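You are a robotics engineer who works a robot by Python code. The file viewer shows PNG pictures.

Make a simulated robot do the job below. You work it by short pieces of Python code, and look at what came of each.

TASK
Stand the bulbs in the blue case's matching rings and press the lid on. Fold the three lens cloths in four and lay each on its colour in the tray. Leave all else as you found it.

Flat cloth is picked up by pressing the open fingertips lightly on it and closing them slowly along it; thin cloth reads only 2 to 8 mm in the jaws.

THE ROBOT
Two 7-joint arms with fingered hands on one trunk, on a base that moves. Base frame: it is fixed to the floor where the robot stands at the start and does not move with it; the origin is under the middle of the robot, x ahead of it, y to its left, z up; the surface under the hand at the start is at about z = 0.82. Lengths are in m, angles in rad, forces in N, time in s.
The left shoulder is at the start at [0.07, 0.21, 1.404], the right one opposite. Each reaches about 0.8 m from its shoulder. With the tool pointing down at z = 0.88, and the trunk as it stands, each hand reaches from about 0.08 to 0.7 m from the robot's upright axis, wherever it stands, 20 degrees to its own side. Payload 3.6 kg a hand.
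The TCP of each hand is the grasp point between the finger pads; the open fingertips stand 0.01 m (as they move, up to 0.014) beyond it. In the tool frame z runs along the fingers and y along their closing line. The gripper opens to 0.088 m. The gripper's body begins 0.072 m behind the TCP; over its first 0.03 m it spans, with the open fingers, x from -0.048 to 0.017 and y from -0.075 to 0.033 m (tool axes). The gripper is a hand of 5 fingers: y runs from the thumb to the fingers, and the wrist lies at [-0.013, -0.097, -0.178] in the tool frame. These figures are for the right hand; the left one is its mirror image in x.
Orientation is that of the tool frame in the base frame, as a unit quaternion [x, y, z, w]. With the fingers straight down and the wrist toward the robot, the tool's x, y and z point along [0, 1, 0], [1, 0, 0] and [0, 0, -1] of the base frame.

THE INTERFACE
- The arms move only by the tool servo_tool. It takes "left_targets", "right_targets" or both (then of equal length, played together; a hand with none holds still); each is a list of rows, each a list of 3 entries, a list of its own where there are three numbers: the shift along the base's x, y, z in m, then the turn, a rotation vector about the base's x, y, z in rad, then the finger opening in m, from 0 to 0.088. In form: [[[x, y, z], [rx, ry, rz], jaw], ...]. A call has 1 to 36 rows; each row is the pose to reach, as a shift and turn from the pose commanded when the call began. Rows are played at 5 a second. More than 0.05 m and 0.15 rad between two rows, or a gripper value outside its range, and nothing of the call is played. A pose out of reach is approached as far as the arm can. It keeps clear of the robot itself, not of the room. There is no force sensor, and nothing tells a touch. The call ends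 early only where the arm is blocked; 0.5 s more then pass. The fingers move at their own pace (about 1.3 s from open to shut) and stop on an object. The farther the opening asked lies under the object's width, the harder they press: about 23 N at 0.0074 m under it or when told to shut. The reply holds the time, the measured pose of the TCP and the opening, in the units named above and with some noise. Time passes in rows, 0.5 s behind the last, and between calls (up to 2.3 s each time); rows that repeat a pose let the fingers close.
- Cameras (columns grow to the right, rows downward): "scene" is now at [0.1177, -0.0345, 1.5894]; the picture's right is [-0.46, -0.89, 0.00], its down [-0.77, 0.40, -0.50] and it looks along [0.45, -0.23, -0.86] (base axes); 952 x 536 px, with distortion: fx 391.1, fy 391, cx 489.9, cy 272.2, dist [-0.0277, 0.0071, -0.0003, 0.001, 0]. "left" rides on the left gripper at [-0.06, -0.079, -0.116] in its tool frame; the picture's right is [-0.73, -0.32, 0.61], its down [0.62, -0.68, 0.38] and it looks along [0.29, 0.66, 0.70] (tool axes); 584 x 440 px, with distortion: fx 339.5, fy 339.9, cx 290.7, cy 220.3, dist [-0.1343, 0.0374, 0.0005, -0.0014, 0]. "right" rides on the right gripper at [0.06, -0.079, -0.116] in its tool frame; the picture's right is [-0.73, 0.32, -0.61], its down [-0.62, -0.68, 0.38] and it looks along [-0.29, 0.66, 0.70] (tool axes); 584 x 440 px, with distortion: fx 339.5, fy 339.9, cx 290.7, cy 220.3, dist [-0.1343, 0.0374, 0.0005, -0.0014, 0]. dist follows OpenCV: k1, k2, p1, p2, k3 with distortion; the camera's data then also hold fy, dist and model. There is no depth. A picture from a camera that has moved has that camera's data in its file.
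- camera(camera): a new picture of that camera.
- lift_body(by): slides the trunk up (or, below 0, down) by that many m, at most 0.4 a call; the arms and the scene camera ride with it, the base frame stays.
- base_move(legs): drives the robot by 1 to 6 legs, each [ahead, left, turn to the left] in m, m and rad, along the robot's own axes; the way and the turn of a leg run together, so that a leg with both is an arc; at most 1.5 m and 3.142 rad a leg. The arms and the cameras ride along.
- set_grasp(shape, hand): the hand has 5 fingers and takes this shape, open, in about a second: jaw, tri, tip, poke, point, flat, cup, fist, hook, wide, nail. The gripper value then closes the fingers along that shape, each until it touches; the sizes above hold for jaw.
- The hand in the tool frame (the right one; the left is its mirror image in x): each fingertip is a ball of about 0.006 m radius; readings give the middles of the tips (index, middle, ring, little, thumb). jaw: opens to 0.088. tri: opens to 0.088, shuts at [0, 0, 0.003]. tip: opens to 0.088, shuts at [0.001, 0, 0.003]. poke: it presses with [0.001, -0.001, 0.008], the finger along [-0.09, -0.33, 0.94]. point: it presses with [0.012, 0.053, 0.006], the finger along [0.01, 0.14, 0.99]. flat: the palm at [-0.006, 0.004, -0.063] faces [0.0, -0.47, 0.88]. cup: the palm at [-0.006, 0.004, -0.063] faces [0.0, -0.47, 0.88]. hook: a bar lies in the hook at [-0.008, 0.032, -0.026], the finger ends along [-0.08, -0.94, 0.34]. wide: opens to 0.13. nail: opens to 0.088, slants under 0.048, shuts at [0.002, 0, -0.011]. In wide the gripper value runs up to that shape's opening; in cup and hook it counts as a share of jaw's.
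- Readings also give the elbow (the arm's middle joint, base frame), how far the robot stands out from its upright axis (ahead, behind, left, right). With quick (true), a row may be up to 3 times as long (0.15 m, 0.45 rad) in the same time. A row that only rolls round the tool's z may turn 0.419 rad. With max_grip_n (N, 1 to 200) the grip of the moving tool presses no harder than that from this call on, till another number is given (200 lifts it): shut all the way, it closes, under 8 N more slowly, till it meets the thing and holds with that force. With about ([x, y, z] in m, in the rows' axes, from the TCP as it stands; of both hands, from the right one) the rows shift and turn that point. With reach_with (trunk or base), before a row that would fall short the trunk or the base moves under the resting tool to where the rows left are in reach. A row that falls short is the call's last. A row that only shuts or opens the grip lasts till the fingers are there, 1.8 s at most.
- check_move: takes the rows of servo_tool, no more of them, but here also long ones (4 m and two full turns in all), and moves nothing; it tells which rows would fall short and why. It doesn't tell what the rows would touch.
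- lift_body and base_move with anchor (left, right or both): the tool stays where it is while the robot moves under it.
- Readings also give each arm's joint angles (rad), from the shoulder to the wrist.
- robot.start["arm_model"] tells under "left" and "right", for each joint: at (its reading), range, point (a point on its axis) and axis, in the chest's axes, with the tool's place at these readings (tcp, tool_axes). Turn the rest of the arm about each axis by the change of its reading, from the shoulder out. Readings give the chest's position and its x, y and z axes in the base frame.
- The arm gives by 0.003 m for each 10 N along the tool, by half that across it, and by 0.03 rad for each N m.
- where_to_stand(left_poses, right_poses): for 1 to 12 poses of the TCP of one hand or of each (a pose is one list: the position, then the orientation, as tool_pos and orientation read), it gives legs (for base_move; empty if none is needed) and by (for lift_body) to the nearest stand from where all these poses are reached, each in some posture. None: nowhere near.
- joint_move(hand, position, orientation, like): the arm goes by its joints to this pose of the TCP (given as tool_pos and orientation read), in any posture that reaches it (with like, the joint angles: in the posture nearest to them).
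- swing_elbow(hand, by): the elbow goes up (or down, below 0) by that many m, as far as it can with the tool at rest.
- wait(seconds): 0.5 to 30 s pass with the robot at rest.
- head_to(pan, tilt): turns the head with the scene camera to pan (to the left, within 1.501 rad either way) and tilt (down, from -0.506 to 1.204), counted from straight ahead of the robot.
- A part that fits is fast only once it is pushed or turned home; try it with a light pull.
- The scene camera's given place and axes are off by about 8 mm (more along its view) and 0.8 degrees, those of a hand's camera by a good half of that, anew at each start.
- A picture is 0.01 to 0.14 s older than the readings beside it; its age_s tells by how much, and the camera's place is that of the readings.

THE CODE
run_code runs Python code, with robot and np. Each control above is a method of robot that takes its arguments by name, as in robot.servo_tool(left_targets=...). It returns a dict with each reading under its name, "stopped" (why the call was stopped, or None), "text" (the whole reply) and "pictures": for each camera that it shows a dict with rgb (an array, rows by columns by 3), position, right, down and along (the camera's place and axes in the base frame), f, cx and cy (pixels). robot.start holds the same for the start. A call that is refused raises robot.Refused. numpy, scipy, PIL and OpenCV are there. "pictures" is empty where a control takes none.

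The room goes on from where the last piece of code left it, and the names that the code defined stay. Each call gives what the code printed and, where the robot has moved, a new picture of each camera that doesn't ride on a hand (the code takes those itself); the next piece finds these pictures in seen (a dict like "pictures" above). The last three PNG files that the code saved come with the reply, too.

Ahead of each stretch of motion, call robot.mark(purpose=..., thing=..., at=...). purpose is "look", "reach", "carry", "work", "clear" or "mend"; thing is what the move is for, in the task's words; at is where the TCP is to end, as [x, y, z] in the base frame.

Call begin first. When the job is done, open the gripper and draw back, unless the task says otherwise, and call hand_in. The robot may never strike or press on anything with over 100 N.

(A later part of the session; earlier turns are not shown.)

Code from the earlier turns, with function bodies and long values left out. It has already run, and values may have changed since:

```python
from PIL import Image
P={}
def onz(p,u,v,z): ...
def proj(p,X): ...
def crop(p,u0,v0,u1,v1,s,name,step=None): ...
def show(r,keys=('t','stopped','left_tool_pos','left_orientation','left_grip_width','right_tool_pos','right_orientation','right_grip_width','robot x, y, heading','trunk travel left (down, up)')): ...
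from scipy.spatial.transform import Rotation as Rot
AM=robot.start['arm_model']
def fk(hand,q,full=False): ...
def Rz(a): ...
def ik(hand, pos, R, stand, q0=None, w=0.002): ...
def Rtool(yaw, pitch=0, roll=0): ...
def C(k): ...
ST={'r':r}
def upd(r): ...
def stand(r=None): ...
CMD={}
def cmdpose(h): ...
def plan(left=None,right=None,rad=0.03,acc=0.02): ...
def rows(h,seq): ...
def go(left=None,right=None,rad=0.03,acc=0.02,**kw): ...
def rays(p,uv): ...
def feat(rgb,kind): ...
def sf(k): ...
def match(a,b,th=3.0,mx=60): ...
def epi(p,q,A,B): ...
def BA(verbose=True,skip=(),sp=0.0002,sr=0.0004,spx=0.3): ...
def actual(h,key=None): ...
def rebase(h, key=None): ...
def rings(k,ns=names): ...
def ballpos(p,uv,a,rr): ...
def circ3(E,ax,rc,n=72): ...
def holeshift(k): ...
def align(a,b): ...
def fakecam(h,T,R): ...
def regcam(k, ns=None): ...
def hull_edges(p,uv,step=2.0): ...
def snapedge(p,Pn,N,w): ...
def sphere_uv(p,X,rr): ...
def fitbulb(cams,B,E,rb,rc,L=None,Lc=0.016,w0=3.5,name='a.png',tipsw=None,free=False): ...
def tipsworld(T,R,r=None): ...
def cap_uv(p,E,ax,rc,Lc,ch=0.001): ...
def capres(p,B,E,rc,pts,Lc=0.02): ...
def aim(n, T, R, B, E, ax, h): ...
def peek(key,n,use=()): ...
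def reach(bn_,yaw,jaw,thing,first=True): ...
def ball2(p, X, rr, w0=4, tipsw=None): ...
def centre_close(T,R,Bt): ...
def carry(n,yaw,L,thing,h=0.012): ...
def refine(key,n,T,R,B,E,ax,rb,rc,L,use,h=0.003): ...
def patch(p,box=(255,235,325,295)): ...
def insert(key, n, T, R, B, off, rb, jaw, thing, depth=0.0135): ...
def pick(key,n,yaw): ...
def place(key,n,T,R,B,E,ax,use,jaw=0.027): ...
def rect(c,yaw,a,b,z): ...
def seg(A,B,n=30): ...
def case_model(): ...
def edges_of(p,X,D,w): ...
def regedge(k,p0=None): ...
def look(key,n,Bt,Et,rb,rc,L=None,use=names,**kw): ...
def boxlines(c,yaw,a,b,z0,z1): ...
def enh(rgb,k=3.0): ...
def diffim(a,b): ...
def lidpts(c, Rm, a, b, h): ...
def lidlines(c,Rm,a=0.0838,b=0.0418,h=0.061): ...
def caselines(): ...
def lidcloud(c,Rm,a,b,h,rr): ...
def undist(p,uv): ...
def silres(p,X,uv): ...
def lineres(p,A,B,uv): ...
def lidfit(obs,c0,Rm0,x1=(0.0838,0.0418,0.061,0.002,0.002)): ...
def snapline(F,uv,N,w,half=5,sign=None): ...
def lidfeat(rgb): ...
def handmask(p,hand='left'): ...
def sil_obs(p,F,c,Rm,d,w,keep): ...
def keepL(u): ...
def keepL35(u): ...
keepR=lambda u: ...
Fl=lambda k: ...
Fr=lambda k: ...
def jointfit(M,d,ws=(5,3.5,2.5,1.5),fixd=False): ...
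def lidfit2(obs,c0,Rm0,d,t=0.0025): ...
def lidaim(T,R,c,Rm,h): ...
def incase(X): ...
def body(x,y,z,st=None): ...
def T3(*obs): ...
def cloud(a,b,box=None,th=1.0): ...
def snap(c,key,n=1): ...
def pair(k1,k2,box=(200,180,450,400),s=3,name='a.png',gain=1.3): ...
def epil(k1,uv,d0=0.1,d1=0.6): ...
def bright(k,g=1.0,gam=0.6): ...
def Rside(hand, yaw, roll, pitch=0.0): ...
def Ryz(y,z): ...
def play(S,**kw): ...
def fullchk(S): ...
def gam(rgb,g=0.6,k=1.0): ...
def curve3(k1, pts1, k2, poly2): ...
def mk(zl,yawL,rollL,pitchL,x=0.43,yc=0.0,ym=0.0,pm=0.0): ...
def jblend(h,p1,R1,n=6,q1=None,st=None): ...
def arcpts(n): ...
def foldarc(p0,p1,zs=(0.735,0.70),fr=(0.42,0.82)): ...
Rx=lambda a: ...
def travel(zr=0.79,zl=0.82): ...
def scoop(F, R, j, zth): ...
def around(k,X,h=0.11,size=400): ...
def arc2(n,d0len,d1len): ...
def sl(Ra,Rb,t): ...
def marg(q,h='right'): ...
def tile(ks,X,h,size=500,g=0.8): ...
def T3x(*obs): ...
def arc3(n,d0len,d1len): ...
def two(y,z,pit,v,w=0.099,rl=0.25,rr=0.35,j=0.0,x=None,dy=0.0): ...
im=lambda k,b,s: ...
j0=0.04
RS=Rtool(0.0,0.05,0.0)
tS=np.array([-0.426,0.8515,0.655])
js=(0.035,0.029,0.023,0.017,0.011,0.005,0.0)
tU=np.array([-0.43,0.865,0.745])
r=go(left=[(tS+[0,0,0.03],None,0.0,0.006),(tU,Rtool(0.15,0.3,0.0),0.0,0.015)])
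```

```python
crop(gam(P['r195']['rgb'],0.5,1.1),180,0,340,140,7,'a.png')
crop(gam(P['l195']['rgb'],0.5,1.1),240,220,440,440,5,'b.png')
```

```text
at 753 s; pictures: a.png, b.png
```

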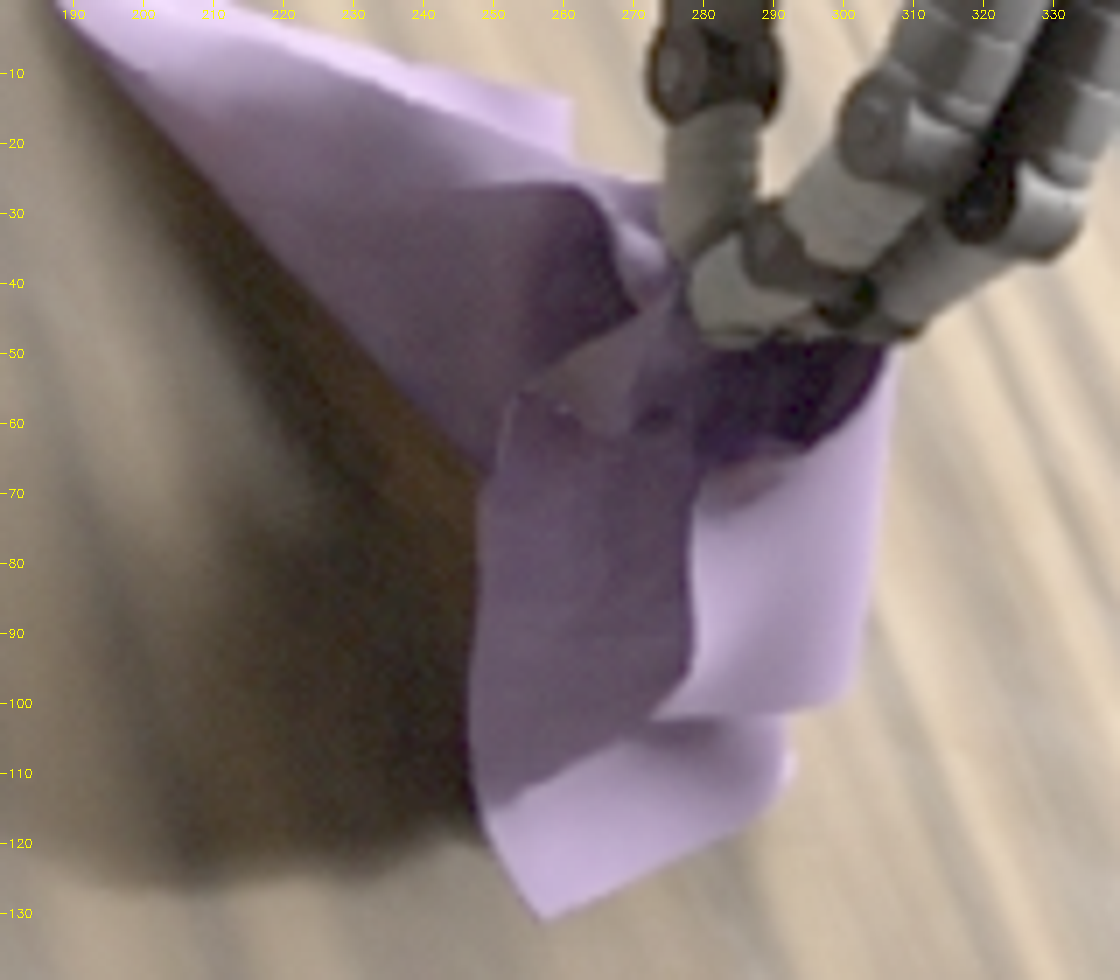

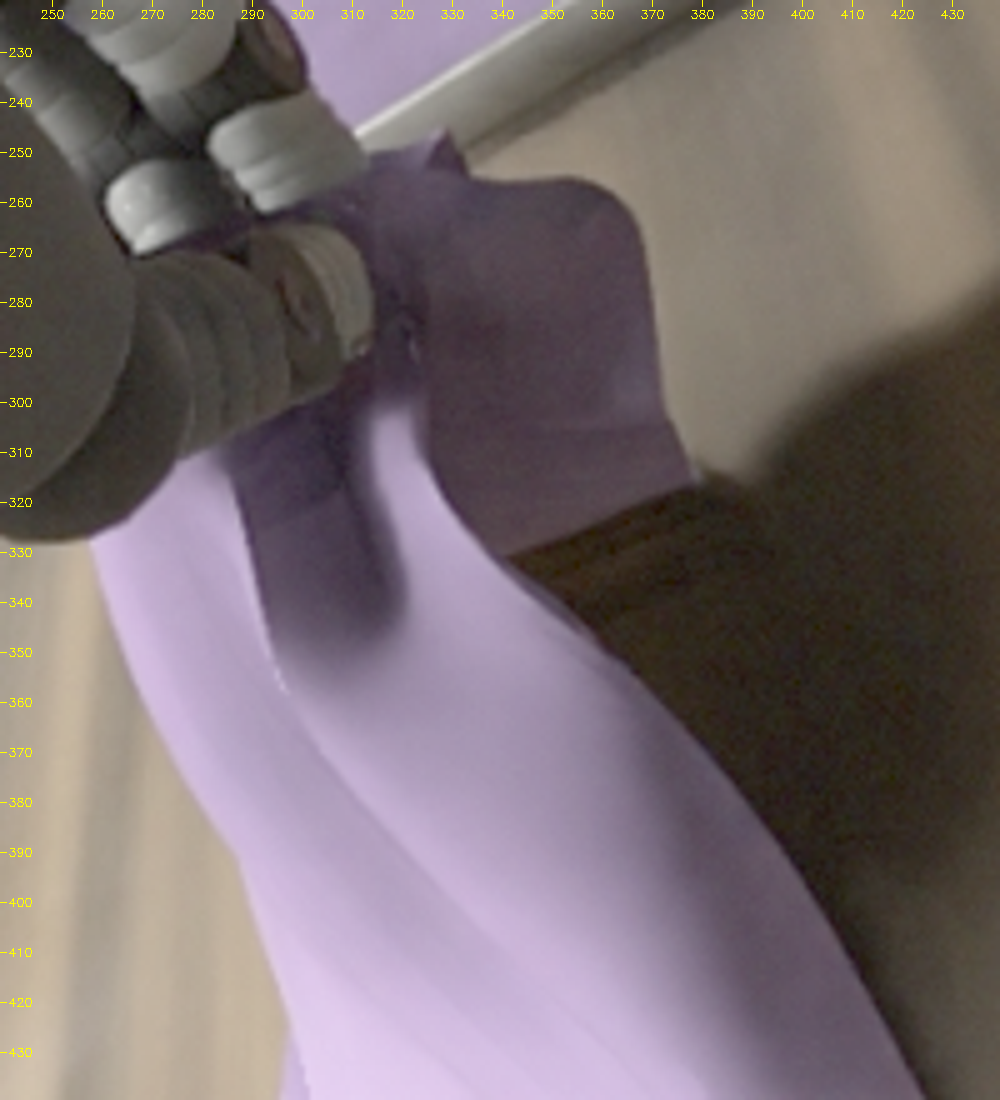

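```python
st=stand();print(st)
ql=np.array(ST['r']['left_joint angles']);qr=np.array(ST['r']['right_joint angles'])
qg=np.array(P['s149']['r']['right_joint angles']);print(qg,P['s149']['r']['right_tool_pos'],P['s151']['r']['right_tool_pos'],P['s151']['r']['right_joint angles'],P['s152']['r']['right_tool_pos'],P['s152']['r']['left_tool_pos'])
for psi in (1.6,1.9,2.2,2.5):
    for pit,rl in ((0.3,0.3),(0.6,0.3),(0.3,0.6),(0.6,0.6),(0.9,0.3)):
        q=ql.copy();ok=[]
        for t in np.linspace(0,1,7)[1:]:
            p=tU*(1-t)+np.array([-0.49,0.92,1.2])*t
            q,e,el=ik('left',p,sl(cmdpose('left')[1],Rside('left',psi,rl,pit),t),st,q);ok.append((e,marg(q,'left')))
        print('L',psi,pit,rl,round(max(o[0] for o in ok),4),min(o[1] for o in ok),np.round(el,2))
    for pit in (-0.3,0,0.3):
        q,e,el=ik('right',(-0.46,0.90,0.99),Rside('right',psi-np.pi/2,2.62,pit),st,qg);print('   R',psi,pit,round(e,4),marg(q),np.round(q,2),np.round(el,2))
```

```text
(-0.4688, 0.3508, 1.552, 1.0711)
[ 0.483 -0.105 -0.208  1.07   2.766 -0.85  -0.23 ] [-0.4174, 0.9638, 0.9775] [-0.4501, 0.9631, 1.0275] [0.51, -0.119, -0.304, 1.201, 2.838, -0.67, -0.279] [-0.2336, 1.069, 0.9611] [-0.5485, 0.9587, 0.792]
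L 1.6 0.3 0.3 0.0 0.29 [-0.79  0.63  1.28]
L 1.6 0.6 0.3 0.0 0.25 [-0.79  0.62  1.28]
L 1.6 0.3 0.6 0.0 0.37 [-0.83  0.64  1.24]
L 1.6 0.6 0.6 0.0 0.27 [-0.82  0.63  1.25]
L 1.6 0.9 0.3 0.0 0.11 [-0.77  0.62  1.29]
   R 1.6 -0.3 0.0634 0.0 [ 0.27 -0.4  -0.04  1.34  2.86 -1.   -1.7 ] [-0.38  0.52  0.81]
   R 1.6 0 0.1202 0.0 [ 0.3  -0.4   0.02  1.29  2.86 -1.08 -1.69] [-0.38  0.53  0.81]
   R 1.6 0.3 0.1738 0.0 [ 0.57 -0.4   0.23  0.86  2.86 -1.41 -1.74] [-0.37  0.6   0.85]
L 1.9 0.3 0.3 0.0 0.2 [-0.74  0.6   1.32]
L 1.9 0.6 0.3 0.0 0.16 [-0.72  0.59  1.33]
L 1.9 0.3 0.6 0.0 0.26 [-0.79  0.62  1.29]
L 1.9 0.6 0.6 0.0 0.16 [-0.75  0.6   1.32]
L 1.9 0.9 0.3 0.0 0.07 [-0.67  0.57  1.34]
   R 1.9 -0.3 0.0355 0.0 [ 0.25 -0.4  -0.08  1.39  2.86 -0.89 -1.45] [-0.38  0.52  0.81]
   R 1.9 0 0.0913 0.0 [ 0.19 -0.4  -0.07  1.49  2.86 -0.79 -1.41] [-0.38  0.5   0.8 ]
   R 1.9 0.3 0.1466 0.0 [ 0.13 -0.4  -0.07  1.6   2.86 -0.65 -1.35] [-0.38  0.48  0.8 ]
L 2.2 0.3 0.3 0.0 0.1 [-0.67  0.58  1.34]
L 2.2 0.6 0.3 0.0 0.07 [-0.63  0.57  1.34]
L 2.2 0.3 0.6 0.0 0.17 [-0.72  0.59  1.33]
L 2.2 0.6 0.6 0.0 0.09 [-0.66  0.57  1.34]
L 2.2 0.9 0.3 0.0001 0.0 [-0.58  0.55  1.34]
   R 2.2 -0.3 0.0056 0.0 [ 0.25 -0.4  -0.1   1.38  2.86 -0.85 -1.21] [-0.38  0.52  0.81]
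   R 2.2 0 0.0565 0.0 [ 0.15 -0.4  -0.12  1.55  2.86 -0.65 -1.19] [-0.38  0.49  0.8 ]
   R 2.2 0.3 0.1068 0.0 [ 0.07 -0.4  -0.14  1.71  2.86 -0.42 -1.13] [-0.38  0.47  0.79]
L 2.5 0.3 0.3 0.0001 0.0 [-0.6   0.57  1.33]
L 2.5 0.6 0.3 0.0037 0.0 [-0.55  0.55  1.32]
L 2.5 0.3 0.6 0.0 0.07 [-0.65  0.57  1.34]
L 2.5 0.6 0.6 0.0001 0.0 [-0.58  0.55  1.33]
L 2.5 0.9 0.3 0.03 0.0 [-0.54  0.54  1.32]
   R 2.5 -0.3 0.0 0.06 [ 0.28 -0.34 -0.11  1.37  2.72 -0.84 -0.83] [-0.36  0.53  0.8 ]
   R 2.5 0 0.0191 0.0 [ 0.15 -0.4  -0.16  1.56  2.86 -0.58 -0.98] [-0.38  0.49  0.8 ]
   R 2.5 0.3 0.0629 0.0 [ 0.05 -0.4  -0.19  1.76  2.86 -0.29 -0.95] [-0.38  0.46  0.79]
at 753 s; pictures: none, as the robot has not moved
```

```python
print(np.round(AM['right']['range'],2).tolist())
qB=np.array(P['s168']['r']['right_joint angles'])
for tgt in ((-0.42,0.88,1.0),(-0.36,0.85,1.05)):
  for yaw in (1.4,1.8,2.2):
    for roll in (2.9,3.2,3.5):
        o=[]
        for pit in (-0.5,-0.2,0.1):
            for nm,q0 in (('A',qg),('B',qB)):
                q,e,el=ik('right',tgt,Rside('right',yaw,roll,pit),st,q0)
                if e<0.002 and marg(q)>0.05: o.append((pit,nm,marg(q),np.round(q[4:],1).tolist(),np.round(el,2).tolist()))
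        print(tgt,yaw,roll,o)
```

```text
[[-1.15, 2.97], [-0.4, 2.57], [-2.57, 2.57], [0.03, 2.51], [-2.86, 2.86], [-1.41, 1.41], [-3.0, 3.0]]
(-0.42, 0.88, 1.0) 1.4 2.9 [(-0.5, 'A', 0.07, [2.8, -1.3, -0.3], [-0.33, 0.59, 0.82]), (-0.5, 'B', 0.08, [0.3, 1.3, 2.4], [-0.25, 0.62, 0.84]), (-0.2, 'A', 0.08, [2.8, -0.9, -0.3], [-0.35, 0.53, 0.8]), (-0.2, 'B', 0.38, [0.7, 1.0, 2.2], [-0.22, 0.58, 0.81]), (0.1, 'B', 0.58, [1.1, 0.8, 1.8], [-0.21, 0.55, 0.8])]
(-0.42, 0.88, 1.0) 1.4 3.2 [(-0.2, 'B', 0.18, [0.6, 1.2, 2.3], [-0.29, 0.58, 0.81]), (0.1, 'B', 0.41, [1.0, 1.0, 1.9], [-0.27, 0.55, 0.8])]
(-0.42, 0.88, 1.0) 1.4 3.5 [(0.1, 'B', 0.24, [1.0, 1.2, 2.1], [-0.32, 0.56, 0.8])]
(-0.42, 0.88, 1.0) 1.8 2.9 [(-0.2, 'A', 0.17, [2.7, -1.0, 0.1], [-0.33, 0.54, 0.8]), (-0.2, 'B', 0.32, [0.7, 1.1, 2.5], [-0.19, 0.61, 0.84]), (0.1, 'A', 0.18, [2.5, -0.6, 0.3], [-0.33, 0.49, 0.78]), (0.1, 'B', 0.6, [1.1, 0.8, 2.2], [-0.15, 0.58, 0.84])]
(-0.42, 0.88, 1.0) 1.8 3.2 [(-0.2, 'B', 0.26, [0.7, 1.2, 2.6], [-0.24, 0.59, 0.82]), (0.1, 'B', 0.53, [1.1, 0.9, 2.2], [-0.2, 0.57, 0.81])]
(-0.42, 0.88, 1.0) 1.8 3.5 [(-0.2, 'B', 0.19, [0.8, 1.2, 2.6], [-0.3, 0.58, 0.81]), (0.1, 'B', 0.45, [1.2, 1.0, 2.3], [-0.25, 0.56, 0.8])]
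(-0.42, 0.88, 1.0) 2.2 2.9 [(-0.2, 'A', 0.23, [2.6, -1.2, 0.5], [-0.31, 0.56, 0.8]), (-0.2, 'B', 0.06, [0.7, 1.2, 2.9], [-0.17, 0.63, 0.87]), (0.1, 'A', 0.31, [2.4, -0.8, 0.8], [-0.29, 0.52, 0.78]), (0.1, 'B', 0.32, [1.1, 1.0, 2.7], [-0.11, 0.62, 0.9])]
(-0.42, 0.88, 1.0) 2.2 3.2 [(-0.2, 'A', 0.11, [2.7, -1.0, 0.5], [-0.35, 0.53, 0.8]), (-0.2, 'B', 0.09, [0.8, 1.2, 2.9], [-0.2, 0.61, 0.84]), (0.1, 'A', 0.2, [2.5, -0.6, 0.8], [-0.32, 0.49, 0.78]), (0.1, 'B', 0.34, [1.2, 0.9, 2.7], [-0.14, 0.6, 0.86])]
(-0.42, 0.88, 1.0) 2.2 3.5 [(-0.2, 'B', 0.16, [1.0, 1.1, 2.8], [-0.23, 0.59, 0.82]), (0.1, 'A', 0.06, [2.6, -0.5, 0.8], [-0.37, 0.46, 0.79]), (0.1, 'B', 0.41, [1.3, 0.9, 2.6], [-0.17, 0.57, 0.82])]
(-0.36, 0.85, 1.05) 1.4 2.9 [(-0.5, 'A', 0.14, [2.7, -1.1, -0.1], [-0.32, 0.56, 0.8]), (-0.5, 'B', 0.26, [0.5, 1.1, 2.4], [-0.18, 0.59, 0.83]), (-0.2, 'A', 0.14, [2.6, -0.8, -0.1], [-0.34, 0.5, 0.79]), (-0.2, 'B', 0.52, [0.8, 0.9, 2.1], [-0.16, 0.56, 0.82]), (0.1, 'A', 0.08, [2.5, -0.4, 0.0], [-0.36, 0.46, 0.78]), (0.1, 'B', 0.54, [1.3, 0.7, 1.6], [-0.17, 0.52, 0.8])]
(-0.36, 0.85, 1.05) 1.4 3.2 [(-0.5, 'B', 0.12, [0.4, 1.3, 2.4], [-0.25, 0.59, 0.82]), (-0.2, 'B', 0.37, [0.8, 1.0, 2.2], [-0.23, 0.56, 0.8]), (0.1, 'B', 0.56, [1.2, 0.9, 1.8], [-0.22, 0.53, 0.79])]
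(-0.36, 0.85, 1.05) 1.4 3.5 [(-0.2, 'B', 0.22, [0.8, 1.2, 2.2], [-0.29, 0.57, 0.8]), (0.1, 'B', 0.39, [1.2, 1.0, 1.9], [-0.28, 0.54, 0.79])]
(-0.36, 0.85, 1.05) 1.8 2.9 [(-0.5, 'A', 0.13, [2.7, -1.2, 0.2], [-0.31, 0.57, 0.81]), (-0.5, 'B', 0.15, [0.5, 1.3, 2.8], [-0.17, 0.61, 0.85]), (-0.2, 'A', 0.23, [2.6, -0.9, 0.4], [-0.31, 0.52, 0.78]), (-0.2, 'B', 0.42, [0.9, 1.0, 2.5], [-0.11, 0.59, 0.86]), (0.1, 'A', 0.29, [2.3, -0.5, 0.7], [-0.29, 0.48, 0.77]), (0.1, 'B', 0.55, [1.3, 0.7, 2.1], [-0.09, 0.55, 0.85])]
(-0.36, 0.85, 1.05) 1.8 3.2 [(-0.5, 'B', 0.13, [0.6, 1.3, 2.7], [-0.23, 0.6, 0.82]), (-0.2, 'A', 0.08, [2.8, -0.8, 0.3], [-0.36, 0.5, 0.79]), (-0.2, 'B', 0.4, [0.9, 1.0, 2.5], [-0.18, 0.57, 0.82]), (0.1, 'A', 0.1, [2.5, -0.4, 0.5], [-0.35, 0.46, 0.78]), (0.1, 'B', 0.55, [1.3, 0.7, 2.1], [-0.15, 0.54, 0.81])]
(-0.36, 0.85, 1.05) 1.8 3.5 [(-0.5, 'B', 0.1, [0.6, 1.3, 2.7], [-0.29, 0.59, 0.82]), (-0.2, 'B', 0.36, [1.0, 1.1, 2.4], [-0.24, 0.56, 0.8]), (0.1, 'B', 0.54, [1.4, 0.8, 2.1], [-0.21, 0.53, 0.79])]
(-0.36, 0.85, 1.05) 2.2 2.9 [(-0.5, 'A', 0.06, [2.8, -1.4, 0.6], [-0.3, 0.58, 0.81]), (-0.2, 'A', 0.31, [2.6, -1.0, 0.8], [-0.29, 0.54, 0.79]), (-0.2, 'B', 0.11, [0.8, 1.2, 2.9], [-0.1, 0.61, 0.9]), (0.1, 'A', 0.4, [2.3, -0.7, 1.1], [-0.26, 0.5, 0.78]), (0.1, 'B', 0.33, [1.1, 0.9, 2.7], [-0.05, 0.59, 0.93])]
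(-0.36, 0.85, 1.05) 2.2 3.2 [(-0.2, 'A', 0.17, [2.6, -0.8, 0.8], [-0.33, 0.5, 0.78]), (-0.2, 'B', 0.18, [1.0, 1.1, 2.8], [-0.13, 0.59, 0.85]), (0.1, 'A', 0.3, [2.3, -0.5, 1.1], [-0.29, 0.48, 0.77]), (0.1, 'B', 0.4, [1.3, 0.8, 2.6], [-0.07, 0.57, 0.88])]
(-0.36, 0.85, 1.05) 2.2 3.5 [(-0.5, 'B', 0.09, [0.8, 1.2, 2.9], [-0.24, 0.58, 0.81]), (-0.2, 'B', 0.29, [1.1, 1.0, 2.7], [-0.17, 0.57, 0.82]), (0.1, 'A', 0.18, [2.3, -0.3, 1.2], [-0.33, 0.45, 0.77]), (0.1, 'B', 0.45, [1.4, 0.7, 2.5], [-0.13, 0.54, 0.82])]
at 753 s; pictures: none, as the robot has not moved
```

```python
RH=Rside('left',1.5,0.4,0.4);tH=np.array([-0.49,0.93,1.21])
R0=cmdpose('left')[1];R0r=cmdpose('right')[1]
RB=Rside('right',1.6,2.62,0.0);wB=np.array([-0.395,0.93,0.945])
S=plan(left=[(np.array([-0.48,0.885,0.84]),sl(R0,RH,0.1),0.0,0.022),(np.array([-0.495,0.9,0.95]),sl(R0,RH,0.35),0.0,0.028),(np.array([-0.492,0.915,1.09]),sl(R0,RH,0.75),0.0,0.03),(tH,RH,0.0,0.028)],
       right=[(np.array([-0.235,0.75,0.84]),Rside('right',2.0,0.5,0.0),0.05,0.04),(np.array([-0.28,0.81,0.89]),Rside('right',1.75,1.2,0.0),0.07,0.04),(np.array([-0.34,0.88,0.925]),Rside('right',1.62,1.95,0.0),0.085,0.04),(wB,RB,0.085,0.04)])
r=robot.check_move(left_targets=rows('left',S['left'][:36]),right_targets=rows('right',S['right'][:36]));print(len(S['left']),r['text'][:300])
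if r['text'].startswith('every row'):
    robot.mark(purpose='carry',thing='purple lens cloth',at=tH.tolist())
    r=play(S);show(r);print(r['right_joint angles'])
    snap('right','r196');snap('left','l196');snap('scene','s196')
    Image.fromarray(np.hstack([gam(P['l196']['rgb'],0.8,1.0),gam(P['r196']['rgb'],0.8,1.0)])).save('a.png')
```

```text
36 every row is in reach
left fingertips at the last pose, as now bent (base frame): [[-0.483, 0.941, 1.213], [-0.495, 0.941, 1.208], [-0.529, 0.909, 1.247], [-0.54, 0.908, 1.246], [-0.487, 0.929, 1.21]]
right fingertips at the last pose, as now bent (base frame): [[-0.39, 0.956, 0.949], [-0.403, 0.956
{'t': 761.5, 'stopped': None, 'left_tool_pos': [-0.4905, 0.9307, 1.2082], 'left_orientation': [-0.006, 0.961, 0.189, 0.201], 'left_grip_width': 0.0079, 'right_tool_pos': [-0.3942, 0.9318, 0.9435], 'right_orientation': [0.001, -0.258, 0.017, 0.966], 'right_grip_width': 0.0817, 'robot x, y, heading': [-0.4688, 0.3508, 1.552], 'trunk travel left (down, up)': [-0.608, 0.332]}
[0.333, -0.026, -0.18, 1.314, 2.716, -0.796, -0.101]
at 762 s; pictures: scene, a.png
```

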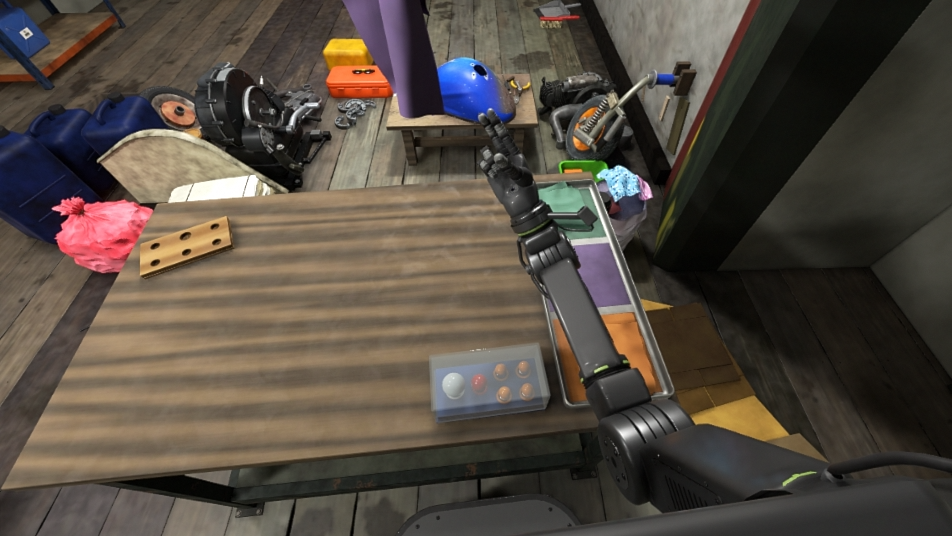

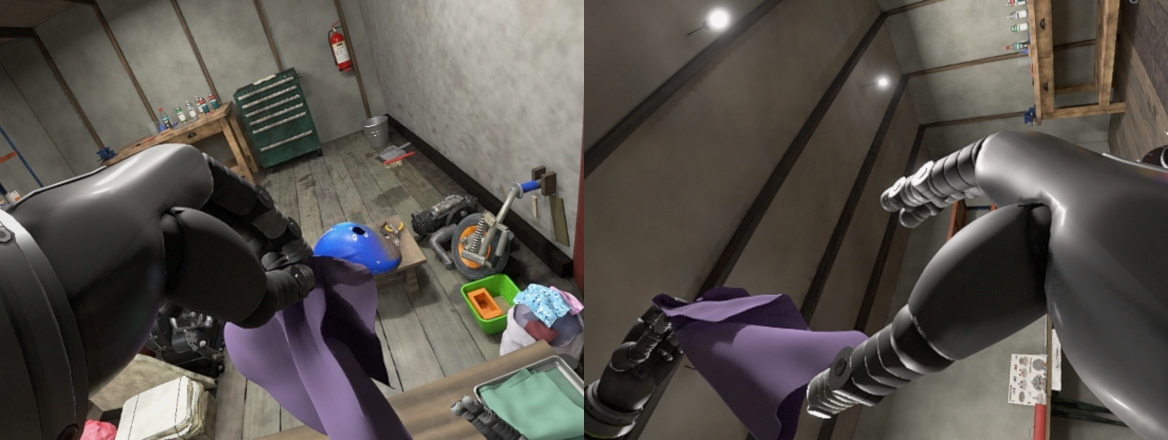

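```python
snap('right','r197');snap('left','l197');snap('scene','s197')
crop(gam(P['s197']['rgb'],0.55,1.1),320,0,480,140,7,'a.png')
crop(gam(P['r197']['rgb'],0.55,1.1),50,260,310,440,4,'b.png')
crop(gam(P['l197']['rgb'],0.6,1.1),210,230,440,440,5,'c.png')
```

```text
at 762 s; pictures: a.png, b.png, c.png
```

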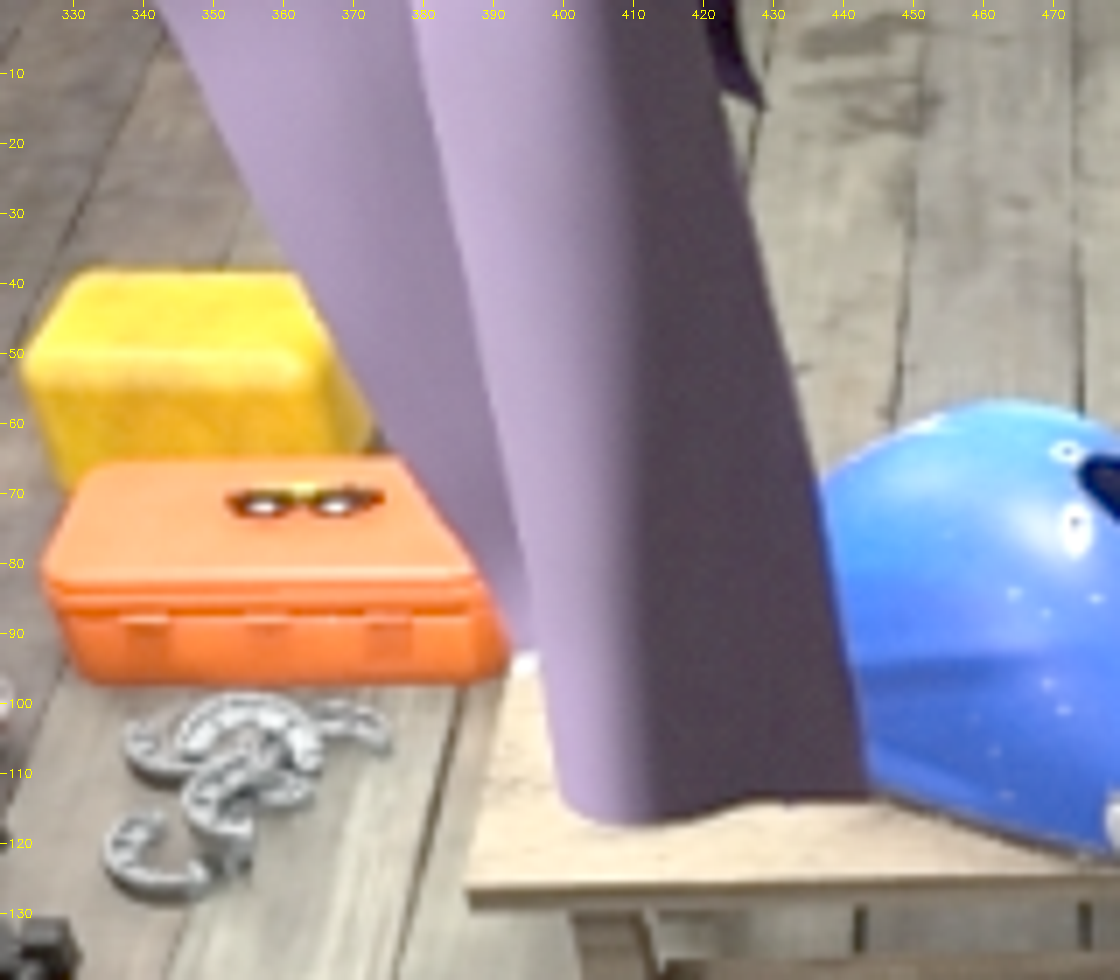

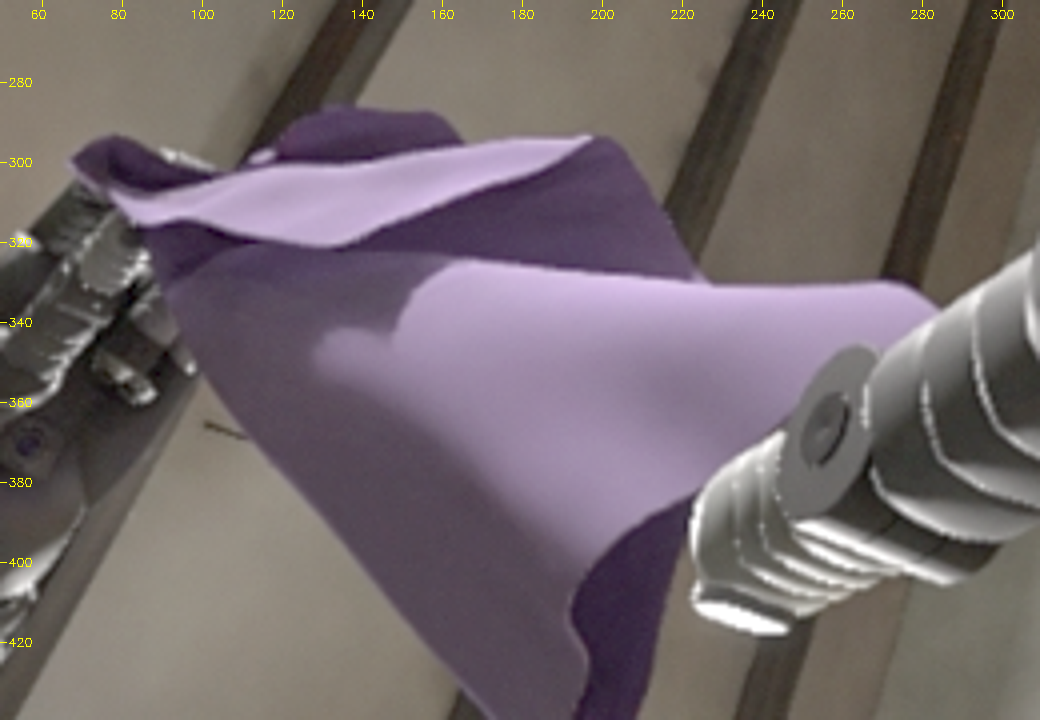

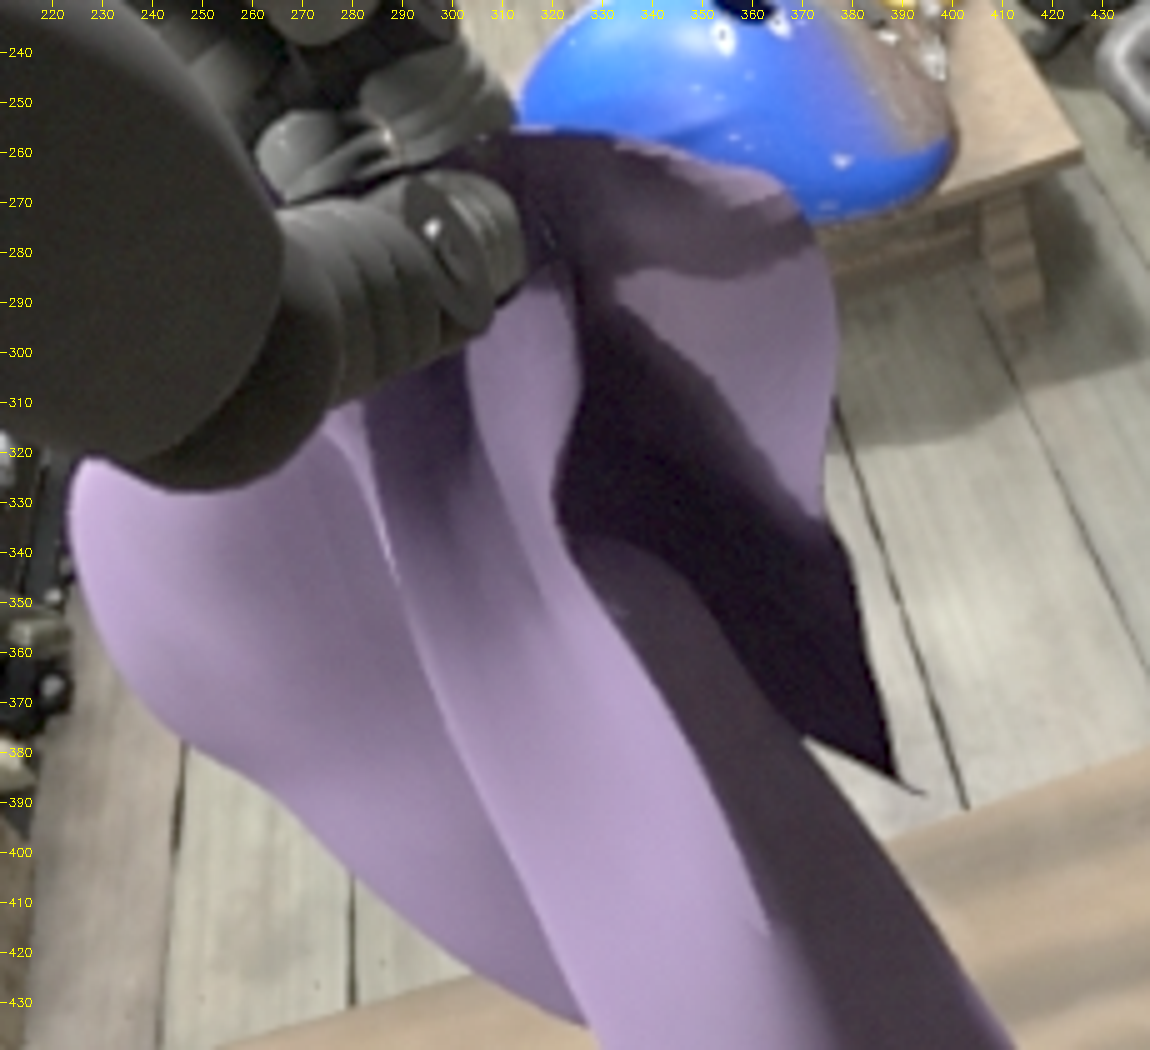

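```python
botS=[(398,108),(400,114),(405,117),(412,117.5),(420,116),(426,114),(434,114),(443,113.5)]
curve3('r197',[(194,438),(196,425),(192,410),(200,396),(222,383)],'s197',botS)
print(T3(('r197',283,336),('s197',443.5,113)))
print(T3(('r197',197,293.5),('s197',428.5,15),('l197',395,388)),T3(('r197',197,293.5),('l197',395,388)),T3(('s197',428.5,15),('l197',395,388)))
for X in ((-0.52,0.93,1.0),(-0.52,0.88,1.0),(-0.53,0.96,1.0)): print(X,proj(C('s197'),np.array([X])),proj(C('r197'),np.array([X])))
```

```text
(194, 438) [-0.4821  0.8694  1.0215] [421. 116.] 0.2
(196, 425) [-0.4746  0.8758  1.0186] [428. 114.] 0.1
(192, 410) [-0.4597  0.8809  1.0145] [441. 114.] 0.1
(200, 396) [-0.4568  0.8889  1.0113] [443. 114.] 1.7
(222, 383) [-0.4596  0.8999  1.0027] [442. 114.] 0.0
(array([-0.4586,  0.9365,  0.9776]), np.float64(3.5))
(array([-0.4628,  0.959 ,  1.0725]), np.float64(12.4)) (array([-0.4585,  0.9576,  1.0571]), np.float64(1.3)) (array([-0.4609,  0.9362,  1.0937]), np.float64(1.5))
(-0.52, 0.93, 1.0) [[390.3468 105.5681]] [[279.3535 376.0739]]
(-0.52, 0.88, 1.0) [[389.6049 130.0794]] [[254.8577 446.194 ]]
(-0.53, 0.96, 1.0) [[382.7281  92.923 ]] [[295.7532 345.7034]]
at 762 s; pictures: none, as the robot has not moved
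```

```python
st=stand()
for tgt in ((-0.49,0.91,1.0),(-0.42,0.88,1.0),(-0.36,0.85,1.02)):
  for yaw in (0.3,0.6,0.9):
    for roll in (2.3,2.65):
        o=[]
        for pit in (-0.6,-0.3,0.0,0.3):
            for nm,q0 in (('A',qg),('B',qB)):
                q,e,el=ik('right',tgt,Rside('right',yaw,roll,pit),st,q0)
                if e<0.002 and marg(q)>0.08: o.append((pit,nm,marg(q),np.round(q[4:],1).tolist()))
        print(tgt,yaw,roll,o)
ql=np.array(ST['r']['left_joint angles'])
for tgt in ((-0.49,0.93,1.21),(-0.44,0.90,1.21),(-0.52,0.90,1.21)):
  for yaw in (1.9,2.2,2.5):
    o=[]
    for rl in (0.4,0.8,1.2):
        for pit in (0.0,0.4):
            q,e,el=ik('left',tgt,Rside('left',yaw,rl,pit),st,ql)
            if e<0.002: o.append((rl,pit,marg(q,'left')))
    print(tgt,yaw,o)
```

```text
(-0.49, 0.91, 1.0) 0.3 2.3 [(-0.6, 'B', 0.59, [1.2, 0.7, 0.6]), (-0.3, 'B', 0.39, [1.3, 0.9, 0.4]), (0.0, 'B', 0.17, [1.2, 1.2, 0.4])]
(-0.49, 0.91, 1.0) 0.3 2.65 [(-0.6, 'B', 0.35, [0.6, 1.1, 1.1]), (-0.3, 'B', 0.21, [0.7, 1.2, 1.0])]
(-0.49, 0.91, 1.0) 0.6 2.3 [(-0.6, 'A', 0.17, [2.4, -0.5, -0.8]), (-0.6, 'B', 0.7, [1.0, 0.6, 1.1]), (-0.3, 'B', 0.55, [1.3, 0.8, 0.7]), (0.0, 'B', 0.36, [1.4, 1.0, 0.5]), (0.3, 'B', 0.14, [1.4, 1.2, 0.4])]
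(-0.49, 0.91, 1.0) 0.6 2.65 [(-0.6, 'B', 0.36, [0.5, 1.0, 1.5]), (-0.3, 'B', 0.34, [0.8, 1.1, 1.2]), (0.0, 'B', 0.21, [1.0, 1.2, 1.0])]
(-0.49, 0.91, 1.0) 0.9 2.3 [(-0.6, 'A', 0.27, [2.3, -0.7, -0.5]), (-0.6, 'B', 0.72, [0.8, 0.7, 1.6]), (-0.3, 'A', 0.13, [2.4, -0.4, -0.6]), (-0.3, 'B', 0.68, [1.2, 0.6, 1.1]), (0.0, 'B', 0.53, [1.5, 0.8, 0.6]), (0.3, 'A', 0.34, [1.6, 1.0, 0.4]), (0.3, 'B', 0.34, [1.6, 1.0, 0.4])]
(-0.49, 0.91, 1.0) 0.9 2.65 [(-0.6, 'A', 0.12, [2.7, -1.1, -0.8]), (-0.6, 'B', 0.31, [0.4, 1.1, 1.8]), (-0.3, 'B', 0.43, [0.8, 1.0, 1.5]), (0.0, 'B', 0.36, [1.1, 1.0, 1.2]), (0.3, 'B', 0.23, [1.3, 1.1, 0.9])]
(-0.42, 0.88, 1.0) 0.3 2.3 [(-0.6, 'A', 0.13, [2.5, -0.4, -1.0]), (-0.6, 'B', 0.67, [1.2, 0.6, 0.7]), (-0.3, 'B', 0.54, [1.3, 0.8, 0.4]), (0.0, 'B', 0.32, [1.2, 1.0, 0.3]), (0.3, 'B', 0.09, [1.2, 1.3, 0.3])]
(-0.42, 0.88, 1.0) 0.3 2.65 [(-0.6, 'A', 0.09, [2.8, -0.9, -1.3]), (-0.6, 'B', 0.45, [0.6, 1.0, 1.2]), (-0.3, 'B', 0.35, [0.7, 1.1, 1.0]), (0.0, 'B', 0.2, [0.8, 1.2, 0.9])]
(-0.42, 0.88, 1.0) 0.6 2.3 [(-0.6, 'A', 0.28, [2.3, -0.5, -0.6]), (-0.6, 'B', 0.73, [1.0, 0.6, 1.2]), (-0.3, 'B', 0.66, [1.3, 0.6, 0.7]), (0.0, 'B', 0.5, [1.4, 0.8, 0.4]), (0.3, 'B', 0.28, [1.4, 1.1, 0.3])]
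(-0.42, 0.88, 1.0) 0.6 2.65 [(-0.6, 'A', 0.15, [2.7, -1.0, -0.9]), (-0.6, 'B', 0.45, [0.5, 1.0, 1.6]), (-0.3, 'B', 0.46, [0.7, 1.0, 1.3]), (0.0, 'B', 0.37, [1.0, 1.0, 1.0]), (0.3, 'B', 0.2, [1.1, 1.2, 0.8])]
(-0.42, 0.88, 1.0) 0.9 2.3 [(-0.6, 'A', 0.37, [2.3, -0.7, -0.3]), (-0.6, 'B', 0.71, [0.8, 0.7, 1.7]), (-0.3, 'A', 0.26, [2.3, -0.4, -0.4]), (-0.3, 'B', 0.69, [1.1, 0.5, 1.2]), (0.0, 'B', 0.58, [1.6, 0.6, 0.6]), (0.3, 'A', 0.48, [1.7, 0.9, 0.3]), (0.3, 'B', 0.48, [1.7, 0.9, 0.3])]
(-0.42, 0.88, 1.0) 0.9 2.65 [(-0.6, 'A', 0.21, [2.6, -1.1, -0.6]), (-0.6, 'B', 0.38, [0.4, 1.0, 1.9]), (-0.3, 'A', 0.09, [2.7, -0.8, -0.8]), (-0.3, 'B', 0.52, [0.7, 0.9, 1.6]), (0.0, 'B', 0.52, [1.1, 0.9, 1.2]), (0.3, 'B', 0.38, [1.3, 1.0, 0.9])]
(-0.36, 0.85, 1.02) 0.3 2.3 [(-0.6, 'A', 0.24, [2.3, -0.3, -0.7]), (-0.6, 'B', 0.47, [1.2, 0.5, 0.7]), (-0.3, 'B', 0.46, [1.4, 0.7, 0.4]), (0.0, 'B', 0.44, [1.3, 0.9, 0.2]), (0.3, 'B', 0.21, [1.3, 1.2, 0.1])]
(-0.36, 0.85, 1.02) 0.3 2.65 [(-0.6, 'A', 0.14, [2.7, -0.8, -1.1]), (-0.6, 'B', 0.56, [0.6, 0.9, 1.3]), (-0.3, 'B', 0.47, [0.8, 0.9, 1.0]), (0.0, 'B', 0.33, [0.9, 1.1, 0.8]), (0.3, 'B', 0.15, [1.0, 1.3, 0.7])]
(-0.36, 0.85, 1.02) 0.6 2.3 [(-0.6, 'A', 0.37, [2.2, -0.5, -0.3]), (-0.6, 'B', 0.55, [1.0, 0.5, 1.3]), (-0.3, 'A', 0.2, [2.3, -0.3, -0.5]), (-0.3, 'B', 0.45, [1.3, 0.5, 0.7]), (0.0, 'B', 0.41, [1.6, 0.7, 0.3]), (0.3, 'A', 0.39, [1.6, 1.0, 0.1]), (0.3, 'B', 0.39, [1.6, 1.0, 0.1])]
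(-0.36, 0.85, 1.02) 0.6 2.65 [(-0.6, 'A', 0.21, [2.6, -0.9, -0.7]), (-0.6, 'B', 0.54, [0.5, 0.9, 1.6]), (-0.3, 'B', 0.57, [0.8, 0.8, 1.3]), (0.0, 'B', 0.49, [1.1, 0.9, 0.9]), (0.3, 'B', 0.32, [1.2, 1.1, 0.7])]
(-0.36, 0.85, 1.02) 0.9 2.3 [(-0.6, 'A', 0.44, [2.2, -0.8, -0.1]), (-0.6, 'B', 0.68, [0.8, 0.7, 1.7]), (-0.3, 'A', 0.37, [2.1, -0.4, -0.1]), (-0.3, 'B', 0.5, [1.1, 0.5, 1.3]), (0.0, 'A', 0.27, [1.9, -0.1, 0.1]), (0.0, 'B', 0.37, [1.7, 0.5, 0.5]), (0.3, 'A', 0.31, [1.9, 0.8, 0.2]), (0.3, 'B', 0.31, [1.9, 0.8, 0.2])]
(-0.36, 0.85, 1.02) 0.9 2.65 [(-0.6, 'A', 0.28, [2.6, -1.0, -0.4]), (-0.6, 'B', 0.44, [0.5, 1.0, 1.9]), (-0.3, 'A', 0.15, [2.6, -0.7, -0.5]), (-0.3, 'B', 0.61, [0.8, 0.8, 1.6]), (0.0, 'B', 0.6, [1.1, 0.8, 1.2]), (0.3, 'B', 0.5, [1.5, 0.9, 0.7])]
(-0.49, 0.93, 1.21) 1.9 [(0.4, 0.0, 0.2), (0.4, 0.4, 0.21), (0.8, 0.0, 0.37), (0.8, 0.4, 0.24), (1.2, 0.0, 0.5), (1.2, 0.4, 0.19)]
(-0.49, 0.93, 1.21) 2.2 [(0.4, 0.0, 0.12), (0.4, 0.4, 0.11), (0.8, 0.0, 0.27), (0.8, 0.4, 0.15), (1.2, 0.0, 0.28), (1.2, 0.4, 0.0)]
(-0.49, 0.93, 1.21) 2.5 [(0.4, 0.0, 0.02), (0.4, 0.4, 0.0), (0.8, 0.0, 0.19), (0.8, 0.4, 0.07), (1.2, 0.0, 0.06)]
(-0.44, 0.9, 1.21) 1.9 [(0.4, 0.0, 0.19), (0.4, 0.4, 0.19), (0.8, 0.0, 0.36), (0.8, 0.4, 0.22), (1.2, 0.0, 0.43), (1.2, 0.4, 0.13)]
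(-0.44, 0.9, 1.21) 2.2 [(0.4, 0.0, 0.1), (0.4, 0.4, 0.08), (0.8, 0.0, 0.26), (0.8, 0.4, 0.14), (1.2, 0.0, 0.22)]
(-0.44, 0.9, 1.21) 2.5 [(0.4, 0.0, 0.0), (0.4, 0.4, 0.0), (0.8, 0.0, 0.17), (0.8, 0.4, 0.04), (1.2, 0.0, 0.0)]
(-0.52, 0.9, 1.21) 1.9 [(0.4, 0.0, 0.19), (0.4, 0.4, 0.19), (0.8, 0.0, 0.35), (0.8, 0.4, 0.21), (1.2, 0.0, 0.5), (1.2, 0.4, 0.18)]
(-0.52, 0.9, 1.21) 2.2 [(0.4, 0.0, 0.12), (0.4, 0.4, 0.11), (0.8, 0.0, 0.25), (0.8, 0.4, 0.13), (1.2, 0.0, 0.27), (1.2, 0.4, 0.0)]
(-0.52, 0.9, 1.21) 2.5 [(0.4, 0.0, 0.04), (0.4, 0.4, 0.0), (0.8, 0.0, 0.17), (0.8, 0.4, 0.08), (1.2, 0.0, 0.04)]
at 762 s; pictures: none, as the robot has not moved
```

```python
RH2=Rside('left',1.95,0.65,0.25);tH2=np.array([-0.46,0.915,1.21])
RB=Rside('right',0.4,2.5,-0.25);wB=np.array([-0.455,0.895,1.01])-0.085*RB[:,2]
qt,e,el=ik('right',wB,RB,st,qB);print(np.round(wB,3),np.round(RB,2),np.round(qt,2),e,marg(qt),el)
q0=np.array(ST['r']['right_joint angles'])
Rb=Rz(st[2]);c=np.array([st[0],st[1],st[3]])+Rb@np.array([0.004,0,0])
for t in np.linspace(0,1,7):
    T,Rt,pts=fk('right',q0+(qt-q0)*t,True);T=Rb@T+c;Rt=Rb@Rt
    print(round(t,2),np.round(T,3),'wrist',np.round(T+Rt@[-0.013,-0.097,-0.178],2),'cam',np.round(T+Rt@[0.06,-0.079,-0.116],2),'tips',np.round(T+Rt@[0,0.05,0],2),np.round(T+Rt@[0,-0.05,0],2),'el',np.round(Rb@pts[3]+c,2))
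```

```text
[-0.416  0.858  0.944] [[ 0.31  0.83 -0.45]
 [-0.74  0.51  0.44]
 [ 0.6   0.2   0.78]] [ 0.18  0.05 -0.62  1.57  0.78  0.99  1.01] 1.3644471380665026e-05 0.42 [-0.2572  0.4966  0.7737]
0.0 [-0.396  0.929  0.946] wrist [-0.32  0.83  0.78] cam [-0.28  0.85  0.87] tips [-0.4   0.98  0.95] [-0.39  0.88  0.95] el [-0.27  0.55  0.79]
0.17 [-0.444  0.955  0.893] wrist [-0.33  0.82  0.78] cam [-0.32  0.86  0.87] tips [-0.44  1.    0.88] [-0.45  0.91  0.91] el [-0.27  0.54  0.79]
0.33 [-0.455  0.972  0.847] wrist [-0.35  0.81  0.78] cam [-0.35  0.86  0.87] tips [-0.44  1.02  0.83] [-0.47  0.93  0.87] el [-0.27  0.53  0.78]
0.5 [-0.442  0.979  0.829] wrist [-0.37  0.8   0.78] cam [-0.37  0.85  0.86] tips [-0.42  1.02  0.81] [-0.47  0.94  0.85] el [-0.26  0.52  0.78]
0.67 [-0.42   0.968  0.847] wrist [-0.39  0.78  0.78] cam [-0.38  0.82  0.87] tips [-0.39  1.    0.84] [-0.45  0.93  0.86] el [-0.26  0.51  0.78]
0.83 [-0.41   0.929  0.892] wrist [-0.4   0.76  0.78] cam [-0.4   0.78  0.88] tips [-0.37  0.96  0.89] [-0.45  0.9   0.89] el [-0.26  0.51  0.78]
1.0 [-0.416  0.858  0.944] wrist [-0.42  0.74  0.78] cam [-0.41  0.72  0.87] tips [-0.37  0.88  0.95] [-0.46  0.83  0.93] el [-0.26  0.5   0.77]
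at 762 s; pictures: none, as the robot has not moved
```

```python
tH2=np.array([-0.46,0.915,1.25]);RH2=Rside('left',1.95,0.75,0.2)
wB=wB+[0,0,0.04]
qt,e,el=ik('right',wB,RB,st,qB);print(np.round(qt,2),e,marg(qt),el)
q,e,el=ik('left',tH2,RH2,st,ST['r']['left_joint angles']);print(e,marg(q,'left'))
robot.mark(purpose='reach',thing='purple lens cloth',at=wB.tolist())
r=go(left=[(tH2,RH2,0.0,0.025)])
r=upd(robot.joint_move(hand='right',position=wB.tolist(),orientation=Rot.from_matrix(RB).as_quat().tolist(),like=qt.tolist()));CMD.pop('right',None);show(r);print(r['right_joint angles'],r['right_elbow'])
snap('right','r198');snap('left','l198');snap('scene','s198')
crop(gam(P['r198']['rgb'],0.6,1.1),20,120,400,440,3,'a.png')
crop(gam(P['s198']['rgb'],0.55,1.1),340,0,520,170,5,'b.png')
```

```text
[ 0.22  0.09 -0.65  1.69  0.91  0.93  0.86] 9.682752047566514e-06 0.48 [-0.247   0.5075  0.777 ]
1.8712648627579933e-05 0.27
{'t': 766.2, 'stopped': None, 'left_tool_pos': [-0.4595, 0.9158, 1.25], 'left_orientation': [-0.209, 0.903, 0.16, 0.34], 'left_grip_width': 0.0079, 'right_tool_pos': [-0.4151, 0.858, 0.9842], 'right_orientation': [-0.075, -0.328, -0.486, 0.806], 'right_grip_width': 0.0817, 'robot x, y, heading': [-0.4688, 0.3508, 1.552], 'trunk travel left (down, up)': [-0.608, 0.332]}
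[0.337, 0.218, -0.838, 1.705, 1.127, 1.082, 0.737] [-0.2116, 0.5345, 0.7908]
at 766 s; pictures: scene, a.png, b.png
```

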